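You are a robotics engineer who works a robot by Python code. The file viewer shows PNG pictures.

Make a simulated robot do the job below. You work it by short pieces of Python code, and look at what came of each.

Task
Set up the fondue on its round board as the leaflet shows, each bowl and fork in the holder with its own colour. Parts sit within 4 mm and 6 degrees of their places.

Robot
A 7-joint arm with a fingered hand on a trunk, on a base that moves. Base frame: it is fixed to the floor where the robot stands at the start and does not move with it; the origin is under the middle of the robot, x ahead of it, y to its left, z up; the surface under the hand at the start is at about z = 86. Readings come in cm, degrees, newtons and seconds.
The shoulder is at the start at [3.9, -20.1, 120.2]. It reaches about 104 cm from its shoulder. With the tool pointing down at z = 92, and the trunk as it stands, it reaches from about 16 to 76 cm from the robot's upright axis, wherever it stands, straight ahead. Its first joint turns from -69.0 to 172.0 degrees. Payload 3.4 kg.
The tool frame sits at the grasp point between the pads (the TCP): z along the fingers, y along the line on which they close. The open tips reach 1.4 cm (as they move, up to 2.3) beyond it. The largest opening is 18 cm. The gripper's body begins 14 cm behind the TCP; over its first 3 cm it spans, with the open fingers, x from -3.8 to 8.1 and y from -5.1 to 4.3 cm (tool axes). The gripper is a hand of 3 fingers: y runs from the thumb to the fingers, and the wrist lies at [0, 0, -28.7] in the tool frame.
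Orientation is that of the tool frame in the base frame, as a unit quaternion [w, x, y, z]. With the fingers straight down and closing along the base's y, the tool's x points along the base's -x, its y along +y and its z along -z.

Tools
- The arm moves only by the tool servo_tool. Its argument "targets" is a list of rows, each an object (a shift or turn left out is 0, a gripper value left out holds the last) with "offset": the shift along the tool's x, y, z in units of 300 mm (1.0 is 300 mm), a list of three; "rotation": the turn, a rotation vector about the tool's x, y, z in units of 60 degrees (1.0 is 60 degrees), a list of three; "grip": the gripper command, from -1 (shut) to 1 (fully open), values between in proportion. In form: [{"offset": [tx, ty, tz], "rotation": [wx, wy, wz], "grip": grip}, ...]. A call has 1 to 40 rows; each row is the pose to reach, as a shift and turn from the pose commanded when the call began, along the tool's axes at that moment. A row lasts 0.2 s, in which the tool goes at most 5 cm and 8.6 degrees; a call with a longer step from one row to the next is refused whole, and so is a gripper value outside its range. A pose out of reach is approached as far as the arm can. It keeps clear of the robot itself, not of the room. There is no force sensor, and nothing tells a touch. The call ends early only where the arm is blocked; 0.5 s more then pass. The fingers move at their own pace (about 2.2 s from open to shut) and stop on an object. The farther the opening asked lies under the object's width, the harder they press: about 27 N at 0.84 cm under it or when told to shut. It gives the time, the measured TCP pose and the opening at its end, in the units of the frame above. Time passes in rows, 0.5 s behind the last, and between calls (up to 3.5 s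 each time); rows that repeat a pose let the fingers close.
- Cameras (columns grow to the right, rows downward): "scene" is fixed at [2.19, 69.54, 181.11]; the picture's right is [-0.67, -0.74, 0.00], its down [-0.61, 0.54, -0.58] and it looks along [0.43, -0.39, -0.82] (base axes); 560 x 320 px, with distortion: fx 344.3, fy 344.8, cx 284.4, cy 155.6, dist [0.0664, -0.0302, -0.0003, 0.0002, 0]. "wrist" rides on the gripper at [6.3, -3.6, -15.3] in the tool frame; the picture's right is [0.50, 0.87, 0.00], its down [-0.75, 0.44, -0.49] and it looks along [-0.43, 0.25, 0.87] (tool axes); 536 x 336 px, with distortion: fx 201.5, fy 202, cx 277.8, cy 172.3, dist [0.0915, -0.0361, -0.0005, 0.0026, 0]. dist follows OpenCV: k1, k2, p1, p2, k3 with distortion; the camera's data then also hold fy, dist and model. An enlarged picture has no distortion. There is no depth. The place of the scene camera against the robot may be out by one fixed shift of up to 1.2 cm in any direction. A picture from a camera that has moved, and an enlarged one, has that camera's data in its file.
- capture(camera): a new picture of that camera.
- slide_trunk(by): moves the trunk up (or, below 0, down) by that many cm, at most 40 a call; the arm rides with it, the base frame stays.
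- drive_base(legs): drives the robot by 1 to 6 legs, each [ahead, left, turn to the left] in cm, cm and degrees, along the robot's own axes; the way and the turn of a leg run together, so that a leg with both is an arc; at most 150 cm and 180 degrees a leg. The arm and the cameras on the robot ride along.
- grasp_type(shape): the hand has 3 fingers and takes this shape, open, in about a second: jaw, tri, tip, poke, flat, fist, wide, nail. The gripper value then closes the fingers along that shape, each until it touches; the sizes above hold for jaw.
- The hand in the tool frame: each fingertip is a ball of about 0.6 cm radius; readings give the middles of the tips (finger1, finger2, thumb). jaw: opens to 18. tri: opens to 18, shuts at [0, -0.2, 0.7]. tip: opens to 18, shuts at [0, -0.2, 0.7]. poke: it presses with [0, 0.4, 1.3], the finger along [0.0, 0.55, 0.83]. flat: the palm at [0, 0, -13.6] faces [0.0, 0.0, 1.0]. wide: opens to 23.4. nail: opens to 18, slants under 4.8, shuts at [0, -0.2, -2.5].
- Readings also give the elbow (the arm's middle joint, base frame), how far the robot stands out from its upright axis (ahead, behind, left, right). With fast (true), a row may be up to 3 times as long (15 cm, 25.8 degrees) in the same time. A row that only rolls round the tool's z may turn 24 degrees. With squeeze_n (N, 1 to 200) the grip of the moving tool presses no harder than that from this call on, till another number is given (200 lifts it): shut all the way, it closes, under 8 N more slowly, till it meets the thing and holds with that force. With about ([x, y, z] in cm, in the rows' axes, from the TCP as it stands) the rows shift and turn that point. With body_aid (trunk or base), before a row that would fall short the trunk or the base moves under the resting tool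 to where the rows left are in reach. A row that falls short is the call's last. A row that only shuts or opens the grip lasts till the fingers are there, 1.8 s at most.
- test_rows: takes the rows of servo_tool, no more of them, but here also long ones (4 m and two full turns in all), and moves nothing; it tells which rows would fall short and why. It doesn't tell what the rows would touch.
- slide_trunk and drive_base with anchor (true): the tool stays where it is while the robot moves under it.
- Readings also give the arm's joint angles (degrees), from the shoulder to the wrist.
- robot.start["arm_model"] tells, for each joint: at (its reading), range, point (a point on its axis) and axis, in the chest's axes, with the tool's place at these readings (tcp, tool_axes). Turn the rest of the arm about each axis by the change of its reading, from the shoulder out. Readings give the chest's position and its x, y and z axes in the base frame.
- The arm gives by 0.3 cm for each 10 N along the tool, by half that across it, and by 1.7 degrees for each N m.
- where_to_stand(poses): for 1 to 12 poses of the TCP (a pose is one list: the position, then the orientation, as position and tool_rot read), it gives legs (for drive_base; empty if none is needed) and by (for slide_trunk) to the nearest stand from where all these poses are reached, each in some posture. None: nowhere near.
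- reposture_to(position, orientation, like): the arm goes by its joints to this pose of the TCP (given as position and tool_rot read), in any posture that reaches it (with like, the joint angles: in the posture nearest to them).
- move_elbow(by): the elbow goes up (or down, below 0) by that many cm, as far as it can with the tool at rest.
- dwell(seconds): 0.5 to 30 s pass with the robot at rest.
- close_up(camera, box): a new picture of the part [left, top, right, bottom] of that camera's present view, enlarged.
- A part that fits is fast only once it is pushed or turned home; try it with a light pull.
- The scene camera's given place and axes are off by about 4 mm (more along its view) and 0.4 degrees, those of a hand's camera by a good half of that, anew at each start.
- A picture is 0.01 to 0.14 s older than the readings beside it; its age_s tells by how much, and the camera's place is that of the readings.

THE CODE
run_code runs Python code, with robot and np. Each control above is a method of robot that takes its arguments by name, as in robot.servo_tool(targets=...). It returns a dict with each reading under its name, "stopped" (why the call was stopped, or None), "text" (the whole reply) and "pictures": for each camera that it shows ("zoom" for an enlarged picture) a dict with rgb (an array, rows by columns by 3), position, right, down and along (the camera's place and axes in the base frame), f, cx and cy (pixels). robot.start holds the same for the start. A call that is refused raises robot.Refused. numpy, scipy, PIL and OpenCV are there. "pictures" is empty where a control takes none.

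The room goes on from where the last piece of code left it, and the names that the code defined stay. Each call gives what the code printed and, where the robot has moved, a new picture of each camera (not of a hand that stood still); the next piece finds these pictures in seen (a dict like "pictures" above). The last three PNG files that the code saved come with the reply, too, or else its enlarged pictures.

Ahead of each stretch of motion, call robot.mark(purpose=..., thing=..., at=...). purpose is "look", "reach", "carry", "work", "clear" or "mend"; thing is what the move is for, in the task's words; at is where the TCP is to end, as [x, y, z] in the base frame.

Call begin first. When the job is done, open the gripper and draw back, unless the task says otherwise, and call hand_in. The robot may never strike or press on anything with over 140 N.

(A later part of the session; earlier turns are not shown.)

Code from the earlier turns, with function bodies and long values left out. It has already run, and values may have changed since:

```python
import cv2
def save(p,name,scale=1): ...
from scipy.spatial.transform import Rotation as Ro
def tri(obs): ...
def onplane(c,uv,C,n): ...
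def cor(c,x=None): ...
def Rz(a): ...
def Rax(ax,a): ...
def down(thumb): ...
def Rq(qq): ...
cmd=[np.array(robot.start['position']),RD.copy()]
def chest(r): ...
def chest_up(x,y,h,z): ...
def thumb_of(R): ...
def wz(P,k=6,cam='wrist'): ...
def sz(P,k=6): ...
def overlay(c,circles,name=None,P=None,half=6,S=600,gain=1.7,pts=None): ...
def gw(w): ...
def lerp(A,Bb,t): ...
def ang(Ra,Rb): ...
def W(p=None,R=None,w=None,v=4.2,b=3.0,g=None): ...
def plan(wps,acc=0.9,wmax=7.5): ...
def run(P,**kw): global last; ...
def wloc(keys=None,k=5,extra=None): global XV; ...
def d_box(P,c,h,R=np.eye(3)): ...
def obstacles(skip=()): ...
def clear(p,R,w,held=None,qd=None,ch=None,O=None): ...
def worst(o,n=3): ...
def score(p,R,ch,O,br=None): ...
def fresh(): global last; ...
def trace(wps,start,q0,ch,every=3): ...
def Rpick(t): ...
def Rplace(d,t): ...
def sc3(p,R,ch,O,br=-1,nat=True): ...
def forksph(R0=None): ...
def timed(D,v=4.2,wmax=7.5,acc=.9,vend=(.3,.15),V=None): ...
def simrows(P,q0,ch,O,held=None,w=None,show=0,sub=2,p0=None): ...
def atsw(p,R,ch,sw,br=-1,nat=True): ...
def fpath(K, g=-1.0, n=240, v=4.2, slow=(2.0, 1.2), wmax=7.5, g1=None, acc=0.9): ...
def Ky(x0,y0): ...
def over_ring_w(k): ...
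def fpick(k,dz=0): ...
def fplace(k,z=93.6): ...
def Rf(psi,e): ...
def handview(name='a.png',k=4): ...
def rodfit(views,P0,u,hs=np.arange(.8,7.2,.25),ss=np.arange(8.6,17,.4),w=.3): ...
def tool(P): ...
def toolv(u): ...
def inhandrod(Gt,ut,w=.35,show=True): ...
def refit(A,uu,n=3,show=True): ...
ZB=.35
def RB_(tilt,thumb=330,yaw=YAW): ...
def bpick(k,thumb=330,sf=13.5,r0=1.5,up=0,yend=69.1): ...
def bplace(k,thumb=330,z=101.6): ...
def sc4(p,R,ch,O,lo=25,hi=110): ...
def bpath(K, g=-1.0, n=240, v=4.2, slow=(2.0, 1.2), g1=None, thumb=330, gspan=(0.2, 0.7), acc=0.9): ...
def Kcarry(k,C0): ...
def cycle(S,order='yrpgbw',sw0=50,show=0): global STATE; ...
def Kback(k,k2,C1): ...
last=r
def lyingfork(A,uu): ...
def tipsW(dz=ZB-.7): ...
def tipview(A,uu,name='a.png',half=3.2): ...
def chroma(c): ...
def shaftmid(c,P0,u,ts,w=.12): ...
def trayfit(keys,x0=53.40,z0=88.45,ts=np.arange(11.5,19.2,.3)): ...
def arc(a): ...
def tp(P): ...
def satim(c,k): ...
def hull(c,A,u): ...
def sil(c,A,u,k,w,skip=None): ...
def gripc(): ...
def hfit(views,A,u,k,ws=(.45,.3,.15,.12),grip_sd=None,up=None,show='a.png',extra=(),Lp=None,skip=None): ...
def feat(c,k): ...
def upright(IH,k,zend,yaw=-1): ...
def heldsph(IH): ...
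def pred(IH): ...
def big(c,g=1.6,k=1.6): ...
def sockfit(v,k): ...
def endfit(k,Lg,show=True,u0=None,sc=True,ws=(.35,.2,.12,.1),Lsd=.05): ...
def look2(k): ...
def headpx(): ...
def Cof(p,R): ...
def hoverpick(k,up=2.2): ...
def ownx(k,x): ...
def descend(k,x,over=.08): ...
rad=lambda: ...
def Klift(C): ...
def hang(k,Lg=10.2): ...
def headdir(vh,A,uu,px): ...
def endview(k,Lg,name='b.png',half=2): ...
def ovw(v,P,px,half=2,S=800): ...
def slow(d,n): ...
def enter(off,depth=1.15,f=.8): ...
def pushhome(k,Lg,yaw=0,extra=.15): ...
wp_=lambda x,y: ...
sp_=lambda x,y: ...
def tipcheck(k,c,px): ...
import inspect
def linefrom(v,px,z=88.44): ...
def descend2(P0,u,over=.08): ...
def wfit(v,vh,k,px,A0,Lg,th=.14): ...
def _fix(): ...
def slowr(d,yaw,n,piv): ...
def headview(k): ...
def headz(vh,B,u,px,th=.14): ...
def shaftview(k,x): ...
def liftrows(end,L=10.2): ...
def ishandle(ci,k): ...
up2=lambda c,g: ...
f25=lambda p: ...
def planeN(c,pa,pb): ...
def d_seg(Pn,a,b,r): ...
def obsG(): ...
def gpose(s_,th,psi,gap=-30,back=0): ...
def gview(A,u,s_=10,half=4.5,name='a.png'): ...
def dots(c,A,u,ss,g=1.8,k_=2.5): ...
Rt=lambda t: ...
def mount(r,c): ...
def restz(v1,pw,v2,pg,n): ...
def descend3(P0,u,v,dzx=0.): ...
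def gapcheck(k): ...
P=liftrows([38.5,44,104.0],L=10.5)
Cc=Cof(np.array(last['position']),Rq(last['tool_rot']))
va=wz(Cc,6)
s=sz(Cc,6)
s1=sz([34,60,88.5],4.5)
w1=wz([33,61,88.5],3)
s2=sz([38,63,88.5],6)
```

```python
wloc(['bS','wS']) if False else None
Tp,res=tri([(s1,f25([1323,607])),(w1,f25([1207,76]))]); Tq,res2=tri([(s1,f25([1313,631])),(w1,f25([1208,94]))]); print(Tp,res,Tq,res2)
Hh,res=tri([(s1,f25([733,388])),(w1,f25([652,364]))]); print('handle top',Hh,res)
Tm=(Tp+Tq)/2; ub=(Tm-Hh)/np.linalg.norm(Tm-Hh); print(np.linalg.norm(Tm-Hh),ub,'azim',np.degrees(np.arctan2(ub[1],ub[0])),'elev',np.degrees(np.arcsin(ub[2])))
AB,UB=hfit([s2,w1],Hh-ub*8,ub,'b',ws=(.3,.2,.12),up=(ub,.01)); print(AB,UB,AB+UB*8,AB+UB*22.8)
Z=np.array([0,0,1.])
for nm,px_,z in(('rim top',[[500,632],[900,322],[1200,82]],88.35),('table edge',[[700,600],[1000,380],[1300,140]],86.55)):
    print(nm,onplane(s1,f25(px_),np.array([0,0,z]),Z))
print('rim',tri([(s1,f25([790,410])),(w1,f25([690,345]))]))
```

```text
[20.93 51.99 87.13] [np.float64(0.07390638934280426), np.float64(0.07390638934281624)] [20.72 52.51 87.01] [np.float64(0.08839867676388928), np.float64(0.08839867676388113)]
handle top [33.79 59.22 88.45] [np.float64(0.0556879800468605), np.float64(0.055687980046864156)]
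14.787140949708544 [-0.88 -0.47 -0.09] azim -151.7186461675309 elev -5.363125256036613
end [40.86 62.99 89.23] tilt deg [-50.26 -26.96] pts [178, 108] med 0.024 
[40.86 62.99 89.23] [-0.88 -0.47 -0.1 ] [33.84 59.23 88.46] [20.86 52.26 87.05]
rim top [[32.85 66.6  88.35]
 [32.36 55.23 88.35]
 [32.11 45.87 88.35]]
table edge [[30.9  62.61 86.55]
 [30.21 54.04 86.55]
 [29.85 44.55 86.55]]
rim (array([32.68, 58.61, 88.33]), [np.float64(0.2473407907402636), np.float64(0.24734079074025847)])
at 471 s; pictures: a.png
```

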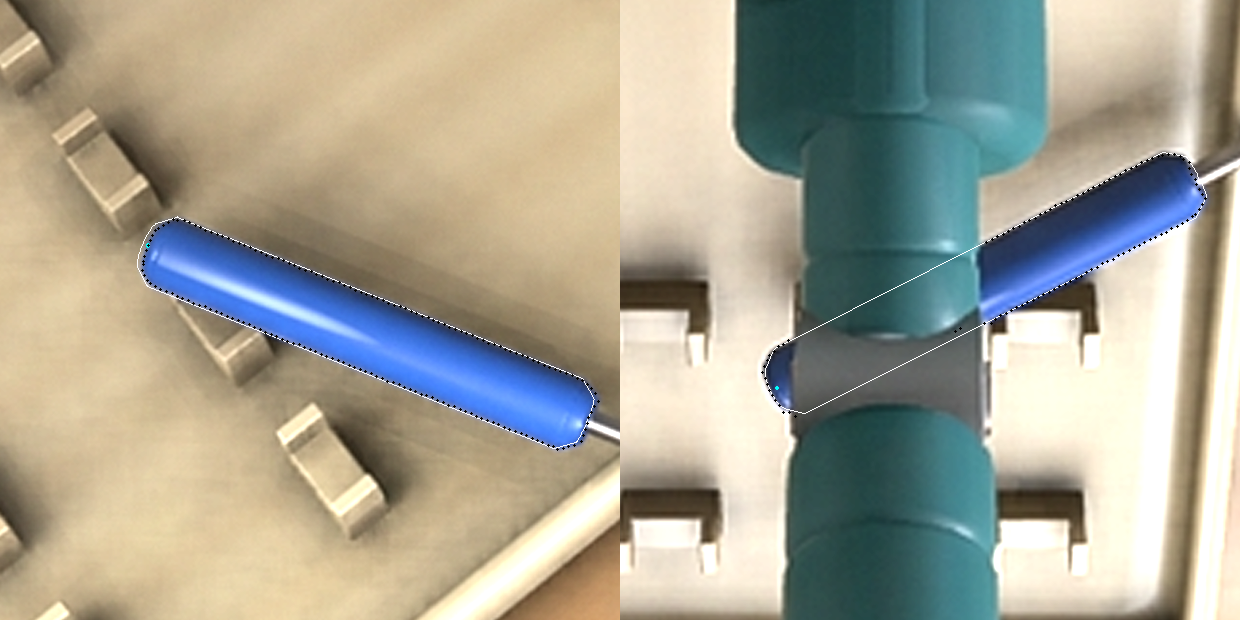

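```python
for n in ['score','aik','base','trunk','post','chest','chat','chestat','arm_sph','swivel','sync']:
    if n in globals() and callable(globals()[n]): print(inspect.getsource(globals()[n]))
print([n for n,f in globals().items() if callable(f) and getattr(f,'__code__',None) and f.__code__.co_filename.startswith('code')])
w_=robot.capture(camera='wrist')['pictures']['wrist']; save(cv2.resize(np.clip(w_['rgb']*1.6,0,255).astype(np.uint8),None,fx=2.2,fy=2.2,interpolation=cv2.INTER_CUBIC),'a.png')
s_=robot.capture(camera='scene')['pictures']['scene']; save(cv2.resize(np.clip(s_['rgb']*1.4,0,255).astype(np.uint8),None,fx=2.2,fy=2.2,interpolation=cv2.INTER_CUBIC),'b.png'); print(last['text'])
```

```text
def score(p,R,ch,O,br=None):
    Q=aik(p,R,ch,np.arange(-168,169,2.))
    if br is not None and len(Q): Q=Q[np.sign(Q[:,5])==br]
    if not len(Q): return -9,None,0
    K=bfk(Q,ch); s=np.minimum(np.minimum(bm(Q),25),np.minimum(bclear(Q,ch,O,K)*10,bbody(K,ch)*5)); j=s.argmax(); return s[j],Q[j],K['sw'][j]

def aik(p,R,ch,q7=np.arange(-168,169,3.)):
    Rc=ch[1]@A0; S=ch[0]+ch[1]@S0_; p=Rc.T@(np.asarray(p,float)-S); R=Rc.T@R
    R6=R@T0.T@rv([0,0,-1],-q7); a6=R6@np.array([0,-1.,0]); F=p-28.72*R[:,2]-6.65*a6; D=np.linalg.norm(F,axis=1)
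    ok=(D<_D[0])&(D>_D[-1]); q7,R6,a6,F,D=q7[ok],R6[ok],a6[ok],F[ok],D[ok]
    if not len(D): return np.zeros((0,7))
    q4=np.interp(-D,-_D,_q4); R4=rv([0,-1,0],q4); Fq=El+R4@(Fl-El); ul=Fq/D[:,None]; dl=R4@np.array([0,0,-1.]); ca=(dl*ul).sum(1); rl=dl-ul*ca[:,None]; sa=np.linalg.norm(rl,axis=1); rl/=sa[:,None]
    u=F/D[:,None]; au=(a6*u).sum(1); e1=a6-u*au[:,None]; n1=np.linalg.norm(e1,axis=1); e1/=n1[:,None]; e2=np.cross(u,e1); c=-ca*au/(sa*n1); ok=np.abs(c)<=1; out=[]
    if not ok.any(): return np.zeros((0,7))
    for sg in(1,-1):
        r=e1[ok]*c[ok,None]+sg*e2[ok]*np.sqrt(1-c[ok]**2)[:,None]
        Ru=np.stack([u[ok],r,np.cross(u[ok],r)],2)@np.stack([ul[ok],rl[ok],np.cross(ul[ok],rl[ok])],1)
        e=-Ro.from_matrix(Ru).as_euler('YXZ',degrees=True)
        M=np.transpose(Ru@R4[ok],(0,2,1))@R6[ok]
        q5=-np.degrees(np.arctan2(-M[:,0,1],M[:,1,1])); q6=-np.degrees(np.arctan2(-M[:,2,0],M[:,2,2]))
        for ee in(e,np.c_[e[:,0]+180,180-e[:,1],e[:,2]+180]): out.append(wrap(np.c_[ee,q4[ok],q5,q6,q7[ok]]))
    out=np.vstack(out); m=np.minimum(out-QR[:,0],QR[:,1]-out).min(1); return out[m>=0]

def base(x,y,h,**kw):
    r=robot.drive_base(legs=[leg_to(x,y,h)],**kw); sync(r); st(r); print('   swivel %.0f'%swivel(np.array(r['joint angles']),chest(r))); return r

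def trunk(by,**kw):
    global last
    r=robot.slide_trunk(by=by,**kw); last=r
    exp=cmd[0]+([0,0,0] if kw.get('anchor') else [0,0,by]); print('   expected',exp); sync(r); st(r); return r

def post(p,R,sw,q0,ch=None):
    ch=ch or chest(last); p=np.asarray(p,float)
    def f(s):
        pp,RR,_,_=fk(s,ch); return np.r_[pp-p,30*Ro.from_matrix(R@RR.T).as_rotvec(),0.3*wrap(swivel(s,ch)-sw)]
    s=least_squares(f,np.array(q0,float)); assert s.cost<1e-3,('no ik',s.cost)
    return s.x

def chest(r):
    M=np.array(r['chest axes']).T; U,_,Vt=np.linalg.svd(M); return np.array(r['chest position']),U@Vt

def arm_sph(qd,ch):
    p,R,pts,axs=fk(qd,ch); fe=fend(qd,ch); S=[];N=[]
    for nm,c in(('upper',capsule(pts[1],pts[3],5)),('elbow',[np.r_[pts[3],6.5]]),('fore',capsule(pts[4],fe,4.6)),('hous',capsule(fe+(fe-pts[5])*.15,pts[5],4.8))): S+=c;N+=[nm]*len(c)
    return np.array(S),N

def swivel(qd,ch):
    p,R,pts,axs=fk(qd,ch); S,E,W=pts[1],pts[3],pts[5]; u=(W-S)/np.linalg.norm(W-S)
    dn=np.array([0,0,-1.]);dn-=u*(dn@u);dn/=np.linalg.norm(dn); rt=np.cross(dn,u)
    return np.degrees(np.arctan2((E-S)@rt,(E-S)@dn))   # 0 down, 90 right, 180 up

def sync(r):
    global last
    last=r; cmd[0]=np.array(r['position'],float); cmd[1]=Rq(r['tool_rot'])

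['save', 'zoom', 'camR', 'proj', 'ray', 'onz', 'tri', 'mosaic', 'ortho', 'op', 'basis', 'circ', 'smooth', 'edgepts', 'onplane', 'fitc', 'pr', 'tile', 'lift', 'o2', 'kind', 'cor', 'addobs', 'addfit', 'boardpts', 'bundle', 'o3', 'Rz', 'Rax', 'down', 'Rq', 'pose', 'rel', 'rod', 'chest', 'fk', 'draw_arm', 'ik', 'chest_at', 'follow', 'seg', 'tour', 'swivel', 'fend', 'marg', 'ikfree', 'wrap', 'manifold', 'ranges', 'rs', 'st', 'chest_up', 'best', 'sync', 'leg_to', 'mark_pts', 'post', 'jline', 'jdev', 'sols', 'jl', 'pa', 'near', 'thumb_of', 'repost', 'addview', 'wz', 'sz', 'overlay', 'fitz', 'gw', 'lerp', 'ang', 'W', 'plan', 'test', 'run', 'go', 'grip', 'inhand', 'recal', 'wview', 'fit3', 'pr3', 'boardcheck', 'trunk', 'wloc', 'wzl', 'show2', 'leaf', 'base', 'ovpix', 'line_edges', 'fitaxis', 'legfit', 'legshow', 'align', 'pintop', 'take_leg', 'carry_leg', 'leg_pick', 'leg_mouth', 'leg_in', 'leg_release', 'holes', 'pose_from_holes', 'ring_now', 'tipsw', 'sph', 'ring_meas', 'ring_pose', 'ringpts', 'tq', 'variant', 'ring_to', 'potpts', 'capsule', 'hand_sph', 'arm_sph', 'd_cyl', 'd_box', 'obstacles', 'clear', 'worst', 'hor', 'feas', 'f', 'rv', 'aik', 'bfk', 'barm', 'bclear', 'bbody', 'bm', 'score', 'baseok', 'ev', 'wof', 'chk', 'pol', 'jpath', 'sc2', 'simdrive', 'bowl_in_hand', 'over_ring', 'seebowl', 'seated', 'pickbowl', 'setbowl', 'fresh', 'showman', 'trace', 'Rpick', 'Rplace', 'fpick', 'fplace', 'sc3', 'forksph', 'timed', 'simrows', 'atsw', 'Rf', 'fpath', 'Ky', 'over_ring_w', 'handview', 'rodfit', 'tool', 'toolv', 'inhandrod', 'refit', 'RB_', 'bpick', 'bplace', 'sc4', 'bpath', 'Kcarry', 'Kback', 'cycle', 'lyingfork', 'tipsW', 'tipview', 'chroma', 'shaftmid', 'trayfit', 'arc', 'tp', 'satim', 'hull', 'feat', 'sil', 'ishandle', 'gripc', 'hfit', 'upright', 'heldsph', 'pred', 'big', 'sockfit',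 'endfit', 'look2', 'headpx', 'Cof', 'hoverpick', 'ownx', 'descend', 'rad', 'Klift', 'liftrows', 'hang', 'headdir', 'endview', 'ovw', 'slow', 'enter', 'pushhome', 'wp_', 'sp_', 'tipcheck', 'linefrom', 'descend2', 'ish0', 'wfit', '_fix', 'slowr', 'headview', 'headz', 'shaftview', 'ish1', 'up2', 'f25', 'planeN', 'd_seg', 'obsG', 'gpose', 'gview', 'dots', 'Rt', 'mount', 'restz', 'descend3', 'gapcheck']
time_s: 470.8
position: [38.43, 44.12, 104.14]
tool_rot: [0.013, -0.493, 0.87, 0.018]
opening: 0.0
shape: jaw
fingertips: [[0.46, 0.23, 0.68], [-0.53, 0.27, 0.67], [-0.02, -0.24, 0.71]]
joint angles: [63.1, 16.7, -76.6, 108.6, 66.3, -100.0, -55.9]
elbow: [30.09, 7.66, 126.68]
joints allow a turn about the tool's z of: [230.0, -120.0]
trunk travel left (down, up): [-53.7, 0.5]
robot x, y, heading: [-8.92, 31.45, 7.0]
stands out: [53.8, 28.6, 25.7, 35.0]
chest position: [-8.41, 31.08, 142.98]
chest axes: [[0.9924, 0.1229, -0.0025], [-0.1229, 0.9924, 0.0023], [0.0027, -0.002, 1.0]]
at 471 s; pictures: a.png, b.png
```

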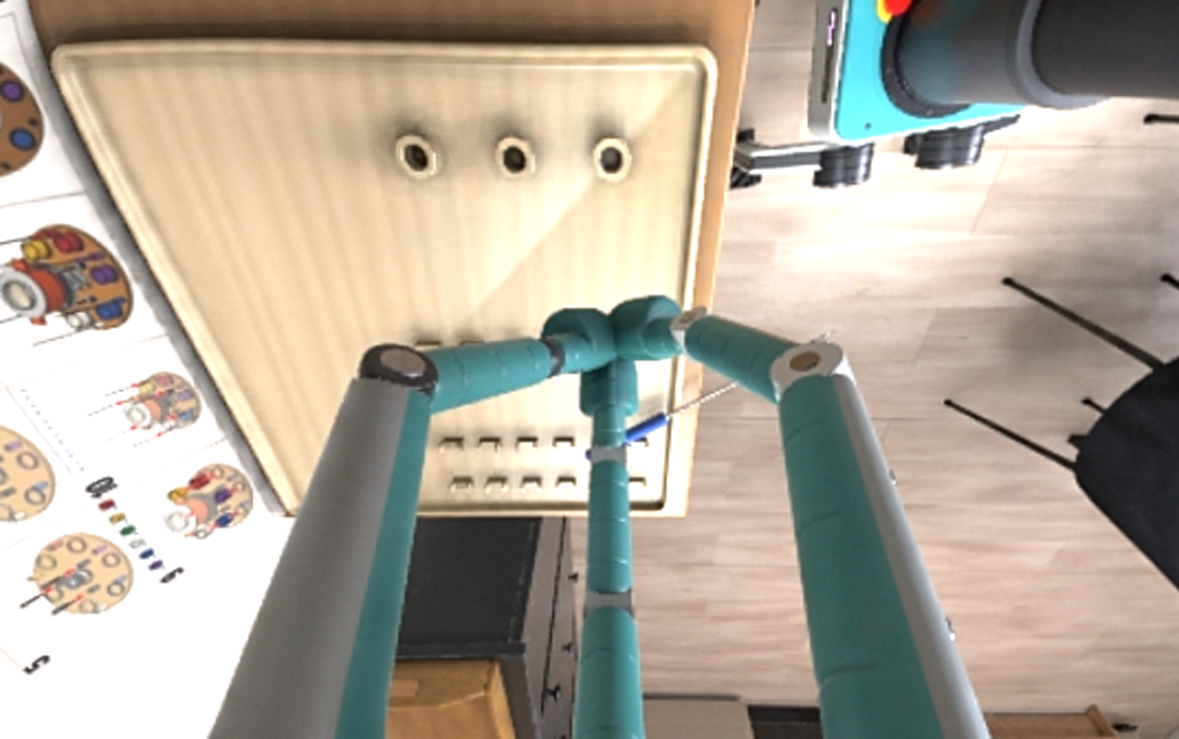

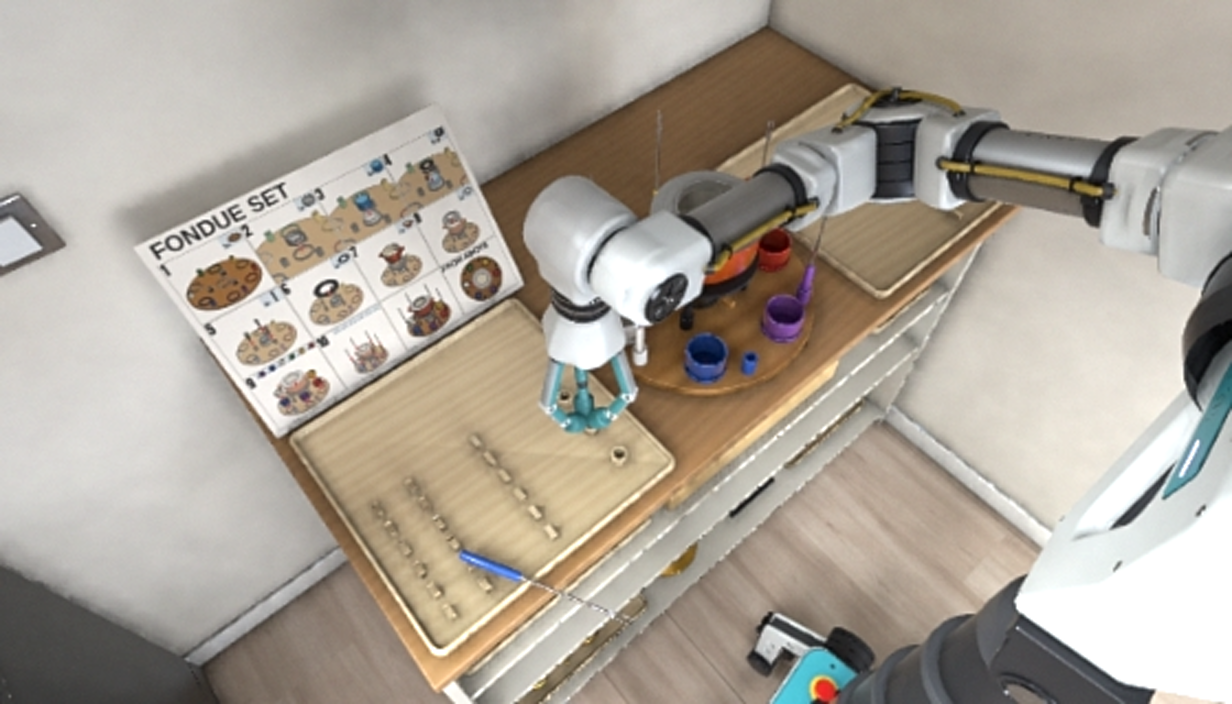

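```python
c=cor(dict(w_)); print('chair feet',onplane(c,np.array([[1005,280],[946,402],[1083,402],[1163,277],[1146,119]])/2.2,np.zeros(3),Z).round(0)); print('seat',onplane(c,np.array([[1077,462],[1170,362],[1178,585]])/2.2,np.array([0,0,46]),Z).round(0))
print('base wheels',onplane(c,np.array([[843,186],[950,165],[740,185]])/2.2,np.array([0,0,5]),Z).round(0))
```

```text
chair feet [[ -65.   81.    0.]
 [ -65.  121.   -0.]
 [-105.  122.    0.]
 [-106.   82.    0.]
 [ -80.   45.    0.]]
seat [[ -56.  104.   46.]
 [ -61.   80.   46.]
 [-103.  146.   46.]]
base wheels [[-15.  56.   5.]
 [-37.  52.   5.]
 [  8.  54.   5.]]
at 471 s; pictures: none, as the robot has not moved
```

```python
def fpose(A,U,s_,th,psi,gap=-30,back=0):
    e1=np.array([0,0,1.])-U*U[2]; e1/=np.linalg.norm(e1); e2=np.cross(U,e1); e2*=np.sign(e2[1])
    d=e1*np.cos(np.radians(psi))+e2*np.sin(np.radians(psi)); w=U*np.cos(np.radians(th))+d*np.sin(np.radians(th)); z=-w
    g=U-w*(U@w); g/=np.linalg.norm(g); h=np.cross(z,g); a=np.radians(gap)
    R=np.array([g*np.cos(a)-h*np.sin(a),g*np.sin(a)+h*np.cos(a),z]).T
    return A+U*s_-z*ZB+d*back,R
O=obstacles(); O['table']=lambda P:d_box(P,np.array([62.2,10,43.27]),[32.2,61.5,43.28],Rz(-.93)) if False else d_box(P,np.array([62.2,10,43.27]),[32.2,61.5,43.28])
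z0=chest(last)[0][2]
for st_ in [(-8.92,31.45,7),(-20,31,7),(-30,31,7),(-20,40,0),(-30,45,-5),(-25,30,25),(-30,20,25),(-20,15,30),(-20,50,-20)]:
    o=[]
    for dz in(0,-15,-30):
        ch=chest_up(*st_,z0+dz)
        for th in(15,25):
            p,R=fpose(AB,UB,12,th,0); sc_,q_,sw_=score(p,R,ch,O); o.append('%5.0f'%sc_+('/%3.0f'%sw_))
        o.append('|')
    print(st_,' '.join(o))
```

```text
(-8.92, 31.45, 7)    21/ 78    24/ 54 |    21/ 66    14/ 53 |    -4/127     2/115 |
(-20, 31, 7)    25/ 41    25/ 26 |    25/ 24    25/ 21 |    25/ 19    25/ 30 |
(-30, 31, 7)    25/ 39    25/ 31 |    25/ 18    25/ 20 |    25/ 21    25/ 25 |
(-20, 40, 0)    25/ 45    25/ 23 |    25/ 22    25/ 24 |    24/ 45    19/ 41 |
(-30, 45, -5)    25/ 46    25/ 12 |    25/  9    25/  9 |    25/ 10    25/ 14 |
(-25, 30, 25)    25/ 42    25/ 11 |    25/  7    25/  7 |    25/  8    25/ 11 |
(-30, 20, 25)    25/ 47    25/ 37 |    25/ 24    25/ 21 |    25/ 24    25/ 26 |
(-20, 15, 30)    22/ 58    24/ 59 |    25/ 30    25/ 28 |    25/ 31    25/ 35 |
(-20, 50, -20)    25/ 48    25/  8 |    25/ 22    25/ 26 |    23/ 79    17/104 |
at 471 s; pictures: none, as the robot has not moved
```

```python
def obsB():
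    O=obstacles(); O['table']=lambda P:d_box(P,np.array([62.4,10,43.27]),[32.1,61.5,43.28]); O['trayL']=lambda P:d_box(P,np.array([52,51.8,86]),[18.8,18.9,1.2])
    O['rim']=lambda P:d_box(P,np.array([32.6,52,87.3]),[.5,19,.9],Rz(-.93))
    O['bshaft']=lambda Pn:np.minimum(d_seg(Pn,AB+UB*8,AB+UB*19.3,.19),d_seg(Pn,AB+UB*19.5,AB+UB*22.6,.42)); O['bhandle']=lambda Pn:d_seg(Pn,AB+UB*.5,AB+UB*7.5,.6); return O
OB=obsB()
for s_ in(11.0,11.4,11.8,12.2):
    for th in(10,15,20):
        for psi in(0,-25,25):
            p,R=fpose(AB,UB,s_,th,psi); r=clear(p,R,1.5,O={k_:OB[k_] for k_ in('table','rim')}); print('%.1f %d %3d'%(s_,th,psi),worst(r,2),end=' | ')
        print()
```

```text
11.0 10   0 rim/pad -1.1, table/pad -0.8 | 11.0 10 -25 table/pad -1.6, rim/pad -0.8 | 11.0 10  25 table/pad -1.3, rim/pad -1.1 | 
11.0 15   0 rim/pad -1.0, table/pad -0.7 | 11.0 15 -25 table/pad -1.5, rim/pad -0.7 | 11.0 15  25 table/pad -1.3, rim/pad -1.1 | 
11.0 20   0 rim/pad -0.9, table/pad -0.6 | 11.0 20 -25 table/pad -1.5, rim/pad -0.7 | 11.0 20  25 table/pad -1.3, rim/pad -1.0 | 
11.4 10   0 table/pad -0.8, rim/pad -0.7 | 11.4 10 -25 table/pad -1.6, rim/pad -0.5 | 11.4 10  25 table/pad -1.2, rim/pad -0.8 | 
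11.4 15   0 table/pad -0.7, rim/pad -0.7 | 11.4 15 -25 table/pad -1.6, rim/pad -0.4 | 11.4 15  25 table/pad -1.1, rim/pad -0.7 | 
11.4 20   0 table/pad -0.7, rim/pad -0.6 | 11.4 20 -25 table/pad -1.5, rim/pad -0.3 | 11.4 20  25 table/pad -1.0, rim/pad -0.6 | 
11.8 10   0 table/pad -0.8, rim/pad -0.4 | 11.8 10 -25 table/pad -1.6, rim/pad -0.1 | 11.8 10  25 table/pad -0.8, rim/pad -0.4 | 
11.8 15   0 table/pad -0.8, rim/pad -0.3 | 11.8 15 -25 table/pad -1.6, rim/pad -0.0 | 11.8 15  25 table/pad -0.7, rim/pad -0.4 | 
11.8 20   0 table/pad -0.7, rim/pad -0.2 | 11.8 20 -25 table/pad -1.5, rim/pad 0.0 | 11.8 20  25 table/pad -0.6, rim/pad -0.3 | 
12.2 10   0 table/pad -0.9, rim/pad -0.0 | 12.2 10 -25 table/pad -1.4, rim/pad 0.2 | 12.2 10  25 table/pad -0.5, rim/pad -0.1 | 
12.2 15   0 table/pad -0.8, rim/pad 0.0 | 12.2 15 -25 table/pad -1.4, rim/pad 0.3 | 12.2 15  25 table/pad -0.4, rim/pad -0.0 | 
12.2 20   0 table/pad -0.8, rim/pad 0.1 | 12.2 20 -25 table/pad -1.4, rim/pad 0.4 | 12.2 20  25 table/pad -0.3, rim/pad 0.1 |
at 471 s; pictures: none, as the robot has not moved
```

```python
print(tri([(s1,f25([903,449])),(w1,f25([762,304]))]))
for c_,px_ in((w1,[[776,200],[757,400],[735,560],[712,692]]),(w1,[[713,170],[700,320],[680,520],[664,660]])):
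    print(onplane(c_,f25(px_),np.array([0,0,86.55 if px_[0][0]>750 else 88.0]),Z).round(2))
for s_ in(12.6,13.0,13.4,13.8):
    for psi in(0,15,30,45):
        p,R=fpose(AB,UB,s_,10,psi); r=clear(p,R,1.5,O={k_:OB[k_] for k_ in('table','rim')}); print('%.1f %3d'%(s_,psi),worst(r,2),end=' | ')
    print()
```

```text
(array([30.6 , 57.36, 88.01]), [np.float64(0.630918728545276), np.float64(0.6309187285452807)])
[[30.69 55.6  86.55]
 [30.63 61.98 86.55]
 [30.78 67.95 86.55]
 [31.07 73.61 86.55]]
[[32.59 53.87 88.  ]
 [32.62 58.24 88.  ]
 [32.74 65.   88.  ]
 [32.9  70.54 88.  ]]
12.6   0 table/pad -0.9, rim/pad 0.3 | 12.6  15 table/pad -0.3, rim/pad 0.2 | 12.6  30 table/pad -0.2, rim/pad 0.3 | 12.6  45 table/pad -0.5, rim/pad 0.4 | 
13.0   0 table/pad -0.8, rim/pad 0.7 | 13.0  15 table/pad -0.3, rim/pad 0.6 | 13.0  30 table/pad 0.2, rim/pad 0.6 | 13.0  45 table/pad -0.1, rim/pad 0.7 | 
13.4   0 table/pad -0.7, rim/pad 1.0 | 13.4  15 table/pad -0.3, rim/pad 0.9 | 13.4  30 table/pad 0.3, rim/pad 1.0 | 13.4  45 table/pad 0.2, rim/pad 1.1 | 
13.8   0 table/pad -0.4, rim/pad 1.4 | 13.8  15 table/pad -0.2, rim/pad 1.3 | 13.8  30 table/pad 0.3, rim/pad 1.3 | 13.8  45 table/pad 0.6, rim/pad 1.4 |
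at 471 s; pictures: none, as the robot has not moved
```

```python
sB,thB,psB=13.0,10,30
pB,RB=fpose(AB,UB,sB,thB,psB); pb1,_=fpose(AB,UB,sB,thB,psB,back=2.6); pb2,_=fpose(AB,UB,sB,thB,psB,back=8); print(pB,pb1,pb2,RB[:,2],ang(RB,cmd[1]))
rv_=Ro.from_matrix(RB@cmd[1].T).as_rotvec(); Rs=cmd[1].copy(); Rt=lambda t:Ro.from_rotvec(rv_*t).as_matrix()@Rs
wp=[W([33,56,101.5],Rt(.7),w=1.5,v=4.2,b=4),W(pb2,RB,v=4.2,b=3),W(pb1,RB,v=1.8)]
P=plan(wp); qd,res,inf=simrows(P,last['joint angles'],chest(last),OB,show=1); print(tp(P))
```

```text
[29.14 56.74 88.  ] [28.33 57.78 90.24] [26.66 59.95 94.9 ] [ 0.92  0.39 -0.06] 90.99506231097536
    0 [ 38.  44. 104.] z [ 0.   0.1 -1. ] x [-0.5 -0.9 -0.1] [ 63  18 -76 109  65 -99 -56] sw 64 E [ 30.   7. 126.] pfork/elbow 12.0, wfork/prox 13.7 
    1 [ 38.  45. 104.] z [ 0.1  0.1 -1. ] x [-0.5 -0.8 -0.1] [ 62  18 -77 112  63 -98 -54] sw 64 E [ 30.   7. 126.] pfork/elbow 11.6, wfork/prox 14.1 
    2 [ 38.  46. 104.] z [ 0.1  0.1 -1. ] x [-0.5 -0.8 -0.2] [ 60  19 -78 115  58 -96 -51] sw 63 E [ 29.   6. 125.] pfork/elbow 11.0, rim/pad 14.3 
    3 [ 37.  47. 104.] z [ 0.2  0.2 -1. ] x [-0.6 -0.8 -0.3] [ 58  20 -80 118  50 -93 -47] sw 62 E [ 29.   6. 124.] pfork/elbow 10.4, rim/pad 13.8 
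    4 [ 37.  48. 103.] z [ 0.3  0.2 -0.9] x [-0.6 -0.7 -0.4] [ 55  20 -82 122  40 -91 -42] sw 61 E [ 27.   5. 122.] pfork/elbow 9.8, rim/pad 13.2 
    5 [ 36.  49. 103.] z [ 0.4  0.3 -0.9] x [-0.6 -0.7 -0.5] [ 52  21 -86 124  29 -88 -37] sw 60 E [ 26.   5. 121.] pfork/elbow 9.6, rim/pad 12.6 
    6 [ 35.  51. 103.] z [ 0.5  0.4 -0.8] x [-0.5 -0.6 -0.6] [ 49  20 -89 124  17 -86 -32] sw 58 E [ 25.   5. 119.] pfork/elbow 9.8, rim/pad 12.1 
    7 [ 35.  52. 102.] z [ 0.5  0.4 -0.7] x [-0.5 -0.6 -0.7] [ 45  19 -93 123   5 -85 -27] sw 55 E [ 23.   5. 117.] pfork/elbow 10.6, rim/pad 11.5 
    8 [ 34.  53. 102.] z [ 0.6  0.4 -0.7] x [-0.5 -0.5 -0.7] [ 42  18 -96 120  -7 -83 -22] sw 53 E [ 21.   6. 115.] rim/pad 11.0, bhandle/pad 11.6 
    9 [ 34.  55. 102.] z [ 0.7  0.4 -0.6] x [-0.4 -0.4 -0.8] [ 40  17 -98 117 -17 -81 -18] sw 51 E [ 20.   7. 114.] rim/pad 10.7, bhandle/pad 10.8 
    10 [ 33.  55. 101.] z [ 0.7  0.4 -0.5] x [-0.4 -0.4 -0.9] [  37   15 -100  113  -24  -80  -14] sw 49 E [ 19.   7. 113.] bhandle/pad 10.1, bshaft/pad 10.2 
    11 [ 32.  56. 101.] z [ 0.8  0.5 -0.4] x [-0.3 -0.3 -0.9] [  35   14 -102  109  -32  -80   -9] sw 47 E [ 18.   8. 111.] bhandle/pad 9.3, bshaft/pad 9.3 
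    12 [ 31.  57. 100.] z [ 0.8  0.4 -0.4] x [-0.3 -0.3 -0.9] [  33   12 -104  104  -40  -79   -3] sw 45 E [ 16.   9. 110.] bshaft/pad 8.2, bhandle/pad 8.4 
    13 [30. 58. 98.] z [ 0.9  0.4 -0.3] x [-0.2 -0.2 -1. ] [  30   10 -106   97  -48  -80    4] sw 42 E [ 14.  11. 109.] bshaft/pad 7.1, rim/pad 7.5 
    14 [29. 59. 97.] z [ 0.9  0.4 -0.2] x [-0.2 -0.1 -1. ] [  28    7 -108   88  -56  -81   12] sw 40 E [ 13.  12. 108.] bshaft/pad 6.2, rim/pad 6.7 
    15 [28. 59. 96.] z [ 0.9  0.4 -0.1] x [-0.1 -0.1 -1. ] [  26    4 -109   81  -61  -83   18] sw 39 E [ 11.  14. 108.] bshaft/pad 5.8, rim/pad 6.3 
    16 [27. 59. 94.] z [ 0.9  0.4 -0.1] x [-0.1 -0.  -1. ] [  24    2 -110   73  -64  -84   25] sw 39 E [ 10.  15. 107.] bshaft/pad 4.4, table/pad 5.0 
    17 [28. 59. 92.] z [ 0.9  0.4 -0.1] x [-0.1 -0.  -1. ] [  24    2 -111   69  -65  -83   29] sw 40 E [ 10.  15. 107.] bshaft/pad 2.6, table/pad 3.3 
    18 [28. 58. 91.] z [ 0.9  0.4 -0.1] x [-0.1 -0.  -1. ] [  24    2 -111   67  -66  -83   31] sw 40 E [ 10.  15. 107.] bshaft/pad 1.5, table/pad 2.1 
    19 [28. 58. 90.] z [ 0.9  0.4 -0.1] x [-0.1 -0.  -1. ] [  24    2 -111   67  -66  -82   32] sw 41 E [ 10.  15. 107.] bshaft/pad 1.1, table/pad 1.6 
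20 rows; bshaft/pad@19 1.1, table/pad@19 1.6, rim/pad@19 2.1, trayL/pad@19 3.6, bhandle/pad@19 4.4, pfork/elbow@5 9.6 | fails 0 margin 16 body -0 maxstep 12 q [  24    2 -111   67  -66  -82   32] sw 41
every row is in reach
at 471 s; pictures: scene, wrist
```

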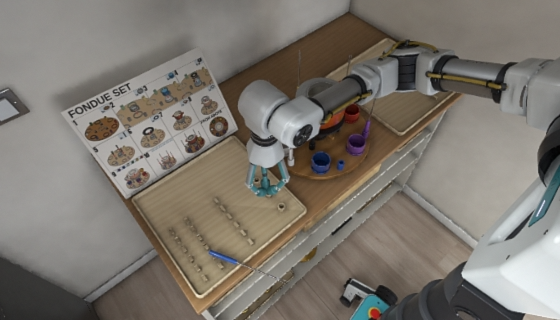

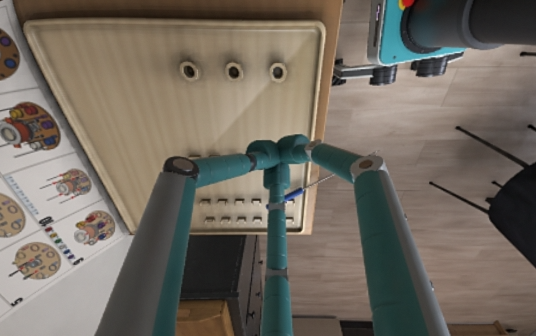

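```python
def arcrows(p0,R0,Aend,C0,a_end=88,grow=.25,v=2.2,n=90):
    r=C0-Aend; ax=np.cross(r,Z); ax/=np.linalg.norm(ax); a0=np.degrees(np.arcsin(r[2]/np.linalg.norm(r))); D=[]
    for t in np.linspace(0,1,n):
        Q=Rax(ax,(a_end-a0)*t); rr=Q@r; rr=rr*(1+grow*min(1,t*3)/np.linalg.norm(r)); D.append((Aend+rr+Q@(p0-C0),Q@R0,-1.))
    return D
sh=-9*np.array([np.cos(np.radians(7)),np.sin(np.radians(7)),0]); ch=chest(last); ch2=(ch[0]+sh,ch[1]); csave=[cmd[0].copy(),cmd[1].copy()]; cmd[0]=cmd[0]+sh
wp=[W([28.5,56,101],Rt(.7),w=1.5,v=4.2,b=4),W(pb2,RB,v=4.2,b=3),W(pb1,RB,v=1.8)]; P=plan(wp); cmd[0]=csave[0]
qd,res,inf=simrows(P,last['joint angles'],ch2,OB,show=4)
qd,res,inf=simrows([(pb1+(pB-pb1)*t,RB,gw(1.5)) for t in np.linspace(0,1,8)],qd,ch2,OB)
D=arcrows(pB,RB,AB,AB+UB*sB); P2=timed(D,2.2,5.5,.35); OB2={k_:f_ for k_,f_ in OB.items() if k_ not in('bshaft','bhandle')}
qd,res,inf=simrows(P2,qd,ch2,OB2,None,.3,show=3); print(P2[-1][0],thumb_of(P2[-1][1]))
cmd[0],cmd[1]=P2[-1][0],P2[-1][1]; P3=plan([W([39,45,107],down(315)),W([36,22,106.5],down(330)),W([36,16.2,105.3],down(330)),W([36,16.2,101.5],down(330))]); cmd[0],cmd[1]=csave
qd,res,inf=simrows(P3,qd,ch2,OB2,None,.3,show=4)
```

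```text
0 [ 30.  43. 104.] z [ 0.   0.1 -1. ] x [-0.5 -0.9 -0.1] [ 63  18 -76 109  65 -99 -56] sw 64 E [ 21.   6. 127.] rim/pad 14.5, trayL/pad 15.6 
    4 [ 29.  47. 103.] z [ 0.3  0.2 -0.9] x [-0.6 -0.7 -0.4] [ 56  20 -82 119  41 -89 -43] sw 61 E [ 19.   4. 123.] rim/pad 13.5, table/pad 14.7 
    8 [ 29.  53. 102.] z [ 0.6  0.4 -0.7] x [-0.5 -0.5 -0.7] [ 43  17 -93 116  -5 -79 -24] sw 53 E [ 13.   5. 115.] bshaft/pad 11.1, rim/pad 11.5 
    12 [28. 57. 99.] z [ 0.8  0.4 -0.4] x [-0.3 -0.3 -0.9] [ 34  12 -98  99 -37 -72  -4] sw 47 E [  8.   8. 111.] bshaft/pad 8.3, rim/pad 9.3 
    16 [27. 59. 94.] z [ 0.9  0.4 -0.1] x [-0.1 -0.  -1. ] [  28    2 -103   67  -64  -74   28] sw 45 E [  4.  15. 109.] bshaft/pad 4.4, table/pad 5.0 
    19 [28. 58. 90.] z [ 0.9  0.4 -0.1] x [-0.1 -0.  -1. ] [  28    1 -105   60  -66  -72   35] sw 48 E [  3.  15. 109.] bshaft/pad 1.1, table/pad 1.6 
20 rows; bshaft/pad@19 1.1, table/pad@19 1.6, rim/pad@19 2.1, trayL/pad@19 3.6, bhandle/pad@19 4.4, pfork/elbow@4 16.7 | fails 0 margin 16 body 6 maxstep 12 q [  28    1 -105   60  -66  -72   35] sw 48
8 rows; table/pad@7 0.2, bshaft/dist@5 0.4, rim/pad@7 0.6, trayL/pad@7 1.8, bhandle/pad@7 3.7, board/fore@7 26.8 | fails 0 margin 24 body 7 maxstep 1 q [  27    1 -106   56  -67  -71   39] sw 50
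    0 [29. 57. 88.] z [ 0.9  0.4 -0.1] x [-0.1 -0.  -1. ] [  28    1 -105   57  -66  -71   38] sw 49 E [  3.  15. 108.] table/pad 0.0, rim/pad 0.8 
    3 [29. 57. 89.] z [ 0.9  0.4 -0.1] x [-0.1 -0.1 -1. ] [  28    4 -103   65  -61  -70   30] sw 47 E [  4.  13. 109.] table/pad 0.6, rim/pad 1.1 
    6 [29. 57. 91.] z [ 0.9  0.4 -0.3] x [-0.3 -0.1 -1. ] [  28    7 -100   77  -51  -69   16] sw 44 E [  5.  11. 109.] table/pad 2.2, rim/pad 2.3 
    9 [29. 57. 93.] z [ 0.8  0.4 -0.4] x [-0.4 -0.2 -0.9] [ 30   7 -96  87 -38 -71   3] sw 42 E [  6.  11. 109.] rim/pad 3.5, table/pad 4.0 
    12 [30. 57. 95.] z [ 0.8  0.3 -0.5] x [-0.5 -0.3 -0.8] [ 32   6 -92  93 -25 -75  -8] sw 41 E [  7.  12. 110.] rim/pad 4.9, table/pad 5.9 
    15 [31. 58. 97.] z [ 0.7  0.3 -0.7] x [-0.6 -0.3 -0.7] [ 35   4 -87  96 -12 -81 -17] sw 40 E [  9.  14. 111.] rim/pad 6.3, trayL/pad 7.6 
    18 [32. 58. 98.] z [ 0.6  0.2 -0.8] x [-0.7 -0.4 -0.6] [ 38   0 -82  96   1 -87 -24] sw 39 E [ 10.  17. 113.] rim/pad 7.8, trayL/pad 8.9 
    21 [ 33.  59. 100.] z [ 0.5  0.2 -0.9] x [-0.8 -0.4 -0.5] [ 42  -4 -77  92  12 -93 -29] sw 38 E [ 12.  20. 115.] rim/pad 9.2, trayL/pad 10.2 
    24 [ 35.  60. 101.] z [ 0.4  0.1 -0.9] x [-0.8 -0.4 -0.4] [ 47  -9 -72  84  21 -96 -34] sw 37 E [ 13.  23. 118.] rim/pad 10.5, trayL/pad 11.5 
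    27 [ 36.  61. 102.] z [ 0.3  0.  -1. ] x [-0.9 -0.5 -0.2] [ 53 -15 -68  72  30 -99 -40] sw 36 E [ 15.  27. 122.] rim/pad 11.7, trayL/pad 12.6 
    30 [ 38.  61. 102.] z [ 0.1 -0.  -1. ] x [-0.9 -0.5 -0.1] [ 61 -22 -65  52  39 -98 -47] sw 34 E [ 15.  32. 127.] rim/pad 12.8, trayL/pad 13.4 
    32 [ 39.  62. 103.] z [ 0.  -0.1 -1. ] x [-0.9 -0.5  0. ] [  82  -23 -105   38   91  -82  -43] sw 101 E [ 18.  32. 138.] rim/pad 13.4, trayL/pad 13.8 FAIL
    33 [ 40.  62. 103.] z [ 0.  -0.1 -1. ] x [-0.9 -0.5  0. ] [  81  -23 -103   33   91  -85  -44] sw 99 E [ 18.  33. 137.] rim/pad 13.7, trayL/pad 13.8 FAIL
    34 [ 40.  63. 103.] z [-0.  -0.1 -1. ] x [-0.9 -0.5  0.1] [  81  -23 -102   30   91  -86  -45] sw 99 E [ 18.  33. 137.] trayL/pad 13.8, rim/pad 13.9 FAIL
    35 [ 40.  63. 103.] z [-0.  -0.1 -1. ] x [-0.9 -0.5  0.1] [  81  -23 -101   28   91  -87  -45] sw 98 E [ 18.  33. 137.] trayL/pad 13.8, rim/pad 14.0 FAIL
    36 [ 40.  63. 103.] z [-0.1 -0.1 -1. ] x [-0.9 -0.5  0.1] [  81  -23 -101   28   91  -87  -46] sw 98 E [ 18.  33. 137.] trayL/pad 13.8, rim/pad 14.1 FAIL
    37 [ 40.  63. 103.] z [-0.1 -0.1 -1. ] x [-0.9 -0.5  0.1] [  81  -23 -101   27   91  -87  -46] sw 98 E [ 18.  33. 137.] trayL/pad 13.8, rim/pad 14.1 FAIL
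38 rows; table/pad@0 0.0, rim/pad@0 0.8, trayL/pad@0 2.0, pfork/elbow@18 26.0, bS/elbow@18 26.3, pot/elbow@21 26.6 | fails 6 margin 0 body 7 maxstep 33 q [  81  -23 -101   27   91  -87  -46] sw 98
[ 40.48  62.82 102.81] -61.58622020462964
    0 [ 40.  62. 103.] z [-0.1 -0.1 -1. ] x [-0.9 -0.5  0.1] [  81  -23 -100   28   91  -87  -47] sw 98 E [ 18.  33. 137.] trayL/pad 13.9, rim/pad 14.3 FAIL
    1 [ 40.  61. 103.] z [-0.1 -0.1 -1. ] x [-0.9 -0.5  0.1] [  82  -23 -100   29   91  -87  -51] sw 97 E [ 18.  33. 138.] trayL/pad 14.3, rim/pad 14.6 FAIL
    2 [ 40.  58. 104.] z [-0.  -0.1 -1. ] x [-0.8 -0.5  0.1] [  84  -23 -105   35   97  -85  -56] sw 107 E [ 18.  33. 139.] trayL/pad 14.9, rim/pad 15.0 FAIL
    4 [ 40.  51. 105.] z [-0. -0. -1.] x [-0.8 -0.6  0. ] [  90   -4 -105   69   97  -79  -50] sw 105 E [ 24.  21. 143.] rim/pad 16.4, trayL/pad 16.6 
    8 [ 39.  41. 107.] z [ 0.  0. -1.] x [-0.7 -0.7  0. ] [  94   15 -106   93   93  -75  -53] sw 105 E [ 25.   8. 145.] wfork/prox 11.3, rim/pad 17.5 
    12 [ 37.  27. 107.] z [ 0.  0. -1.] x [-0.5 -0.8  0. ] [  97   35 -110  111   89  -73  -65] sw 105 E [ 22.  -5. 146.] wfork/mid 6.3, pot/mid 9.6 
    16 [ 36.  18. 105.] z [ 0.  0. -1.] x [-0.5 -0.9  0. ] [  97   48 -113  116   86  -72  -75] sw 105 E [ 18. -12. 145.] pot/mid 4.3, collar/mid 7.0 
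    19 [ 36.  16. 102.] z [ 0.  0. -1.] x [-0.5 -0.9  0. ] [  94   49 -115  115   83  -69  -76] sw 106 E [ 17. -13. 144.] pot/mid 2.6, collar/prox 5.3 
20 rows; pot/mid@19 2.6, collar/prox@19 5.3, wfork/prox@11 5.6, stand/pad@19 6.6, bbowl/pad@19 8.1, handles/mid@19 8.5 | fails 3 margin 0 body 14 maxstep 20 q [  94   49 -115  115   83  -69  -76] sw 106
at 471 s; pictures: none, as the robot has not moved
```

```python
def rotto(a,b):
    c=np.cross(a,b); s_=np.linalg.norm(c); return np.eye(3) if s_<1e-9 else Ro.from_rotvec(c/s_*np.arctan2(s_,a@b)).as_matrix()
def raiserows(p0,R0,Aend,C0,e0,end=(38.8,47,107.2),el1=68,az1=255,grow=.3):
    r=C0-Aend; L=np.linalg.norm(r); u=r/L; az0=np.degrees(np.arctan2(u[1],u[0]))%360; el0=np.degrees(np.arcsin(u[2]))
    dirv=lambda az,el:np.array([np.cos(np.radians(el))*np.cos(np.radians(az)),np.cos(np.radians(el))*np.sin(np.radians(az)),np.sin(np.radians(el))])
    S=[]
    for t in np.linspace(0,1,90): uu_=dirv(az0+(az1-az0)*t*t,el0+(el1-el0)*t); S.append((Aend+uu_*(L+grow*min(1,3*t)+.5*t**3),uu_))
    c1=S[-1][0]; tg=(S[-1][0]-S[-2][0]); tg/=np.linalg.norm(tg); end=np.array(end,float); B=[c1,c1+tg*1.5+[0,0,1.5],np.array([c1[0],c1[1]-2,end[2]]),end]; u1=S[-1][1]
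    for t in np.linspace(0,1,70)[1:]:
        c=(1-t)**3*B[0]+3*t*(1-t)**2*B[1]+3*t*t*(1-t)*B[2]+t**3*B[3]; k_=1-(1-t)**2; uu_=u1*(1-k_)+Z*k_; S.append((c,uu_/np.linalg.norm(uu_)))
    Q=np.eye(3); Qs=[]; pu=u
    for c,uu_ in S: Q=rotto(pu,uu_)@Q; pu=uu_; Qs.append(Q)
    e=Q@e0; roll=((-1-np.degrees(np.arctan2(e[1],e[0])))+90)%180-90; print('roll %.0f'%roll); D=[]; n=len(S)
    for i,((c,uu_),Q) in enumerate(zip(S,Qs)):
        t=np.clip((i/(n-1)-.2)/.8,0,1); Q=Rax(uu_,roll*t*t*(3-2*t))@Q; D.append((c+Q@(p0-C0),Q@R0,-1.))
    return D
e0=Tp-Tq; e0-=UB*(e0@UB); e0/=np.linalg.norm(e0); print(e0)
for back in(4,6,8):
    sh=-back*np.array([np.cos(np.radians(7)),np.sin(np.radians(7)),0]); ch2=(ch[0]+sh,ch[1]); cmd[0]=csave[0]+sh
    wp=[W([29.5,56,101],Rt(.7),w=1.5,v=4.2,b=4),W(pb2,RB,v=4.2,b=3),W(pb1,RB,v=1.8),W(pB,RB,v=1)]; P=plan(wp); cmd[0]=csave[0].copy()
    qd,res,inf=simrows(P,last['joint angles'],ch2,OB)
    P2=timed(raiserows(pB,RB,AB,AB+UB*sB,e0),2.6,6,.35); qd,res,inf=simrows(P2,qd,ch2,OB2,None,.3,show=3 if back==6 else 0); print(thumb_of(P2[-1][1]))
```

```text
[ 0.44 -0.87  0.22]
22 rows; table/pad@21 0.2, bshaft/dist@20 0.4, rim/pad@21 0.6, trayL/pad@21 1.8, bhandle/pad@21 3.7, pfork/elbow@4 12.6 | fails 0 margin 16 body 3 maxstep 12 q [  26    2 -110   60  -65  -77   37] sw 47
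roll 32
39 rows; table/pad@0 0.0, rim/pad@0 0.8, trayL/pad@0 2.0, pfork/elbow@18 13.3, pot/elbow@19 18.4, wfork/fore@23 19.1 | fails 0 margin 12 body 3 maxstep 7 q [  77    4  -86   90   74 -103  -75] sw 77
-13.229875637339598
22 rows; table/pad@21 0.2, bshaft/dist@20 0.4, rim/pad@21 0.6, trayL/pad@21 1.8, bhandle/pad@21 3.7, pfork/elbow@4 14.2 | fails 0 margin 16 body 4 maxstep 12 q [  26    2 -108   58  -66  -75   38] sw 48
roll 32
    0 [29. 57. 88.] z [ 0.9  0.4 -0.1] x [-0.1 -0.  -1. ] [  26    2 -108   60  -66  -75   37] sw 47 E [  6.  15. 108.] table/pad 0.0, rim/pad 0.8 
    3 [29. 57. 89.] z [ 0.9  0.4 -0.2] x [-0.1 -0.1 -1. ] [  27    5 -106   69  -61  -73   29] sw 46 E [  6.  13. 108.] table/pad 0.7, rim/pad 1.1 
    6 [29. 56. 91.] z [ 0.9  0.4 -0.3] x [-0.3 -0.1 -1. ] [  29    9 -102   83  -50  -71   15] sw 44 E [  8.  10. 109.] rim/pad 2.4, table/pad 2.5 
    9 [30. 56. 94.] z [ 0.8  0.4 -0.5] x [-0.4 -0.2 -0.9] [ 32  12 -99  96 -33 -70   0] sw 46 E [ 10.   8. 110.] rim/pad 3.8, table/pad 4.7 
    12 [32. 56. 96.] z [ 0.7  0.4 -0.6] x [-0.5 -0.3 -0.8] [ 38  15 -95 105 -14 -71 -12] sw 50 E [ 13.   7. 113.] rim/pad 5.4, trayL/pad 6.6 
    15 [33. 55. 98.] z [ 0.5  0.4 -0.7] x [-0.6 -0.5 -0.7] [ 45  16 -92 109   6 -72 -23] sw 56 E [ 17.   7. 116.] rim/pad 7.2, trayL/pad 8.2 
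    18 [35. 56. 99.] z [ 0.4  0.4 -0.8] x [-0.6 -0.6 -0.6] [ 53  15 -88 108  26 -73 -33] sw 61 E [ 21.   8. 120.] rim/pad 9.0, trayL/pad 10.0 
    21 [ 37.  56. 101.] z [ 0.2  0.3 -0.9] x [-0.6 -0.7 -0.4] [ 60  11 -85 101  45 -76 -45] sw 64 E [ 23.  11. 124.] rim/pad 10.8, trayL/pad 11.5 
    24 [ 39.  57. 102.] z [ 0.1  0.2 -1. ] x [-0.5 -0.8 -0.3] [ 67   4 -83  88  60 -80 -57] sw 67 E [ 25.  16. 128.] rim/pad 12.6, trayL/pad 12.9 
    27 [ 40.  58. 103.] z [ 0.1  0.1 -1. ] x [-0.5 -0.9 -0.1] [ 72  -4 -84  76  67 -86 -66] sw 70 E [ 25.  21. 131.] rim/pad 14.4, trayL/pad 14.4 
    30 [ 40.  57. 105.] z [ 0.1 -0.1 -1. ] x [-0.4 -0.9  0. ] [ 76  -8 -86  69  71 -93 -75] sw 74 E [ 25.  24. 134.] rim/pad 16.3, trayL/pad 16.4 
    33 [ 39.  52. 107.] z [ 0.  -0.2 -1. ] x [-0.3 -1.   0.1] [  78   -4  -86   76   74 -100  -79] sw 77 E [ 26.  21. 135.] rim/pad 18.0, trayL/pad 18.1 
    36 [ 39.  48. 108.] z [ 0.  -0.2 -1. ] x [-0.2 -1.   0.1] [  77    2  -86   84   74 -102  -78] sw 77 E [ 27.  18. 135.] rim/pad 18.2, trayL/pad 18.4 
    38 [ 39.  47. 108.] z [ 0.  -0.2 -1. ] x [-0.2 -1.   0.2] [  77    3  -86   86   74 -102  -78] sw 77 E [ 27.  17. 135.] rim/pad 18.2, trayL/pad 18.4 
39 rows; table/pad@0 0.0, rim/pad@0 0.8, trayL/pad@0 2.0, pfork/elbow@18 14.9, wfork/pad@38 19.4, pot/elbow@19 20.0 | fails 0 margin 13 body 5 maxstep 7 q [  77    3  -86   86   74 -102  -78] sw 77
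-13.229875637339598
22 rows; table/pad@21 0.2, bshaft/dist@20 0.4, rim/pad@21 0.6, trayL/pad@21 1.8, bhandle/pad@21 3.7, pfork/elbow@4 15.8 | fails 0 margin 16 body 5 maxstep 12 q [  27    1 -106   57  -67  -72   39] sw 48
roll 32
39 rows; table/pad@0 0.0, rim/pad@0 0.8, trayL/pad@0 2.0, pfork/elbow@18 16.5, wfork/pad@38 19.4, pot/elbow@19 21.6 | fails 0 margin 13 body 6 maxstep 7 q [  78    2  -86   81   74 -101  -81] sw 78
-13.229875637339598
at 471 s; pictures: none, as the robot has not moved
```

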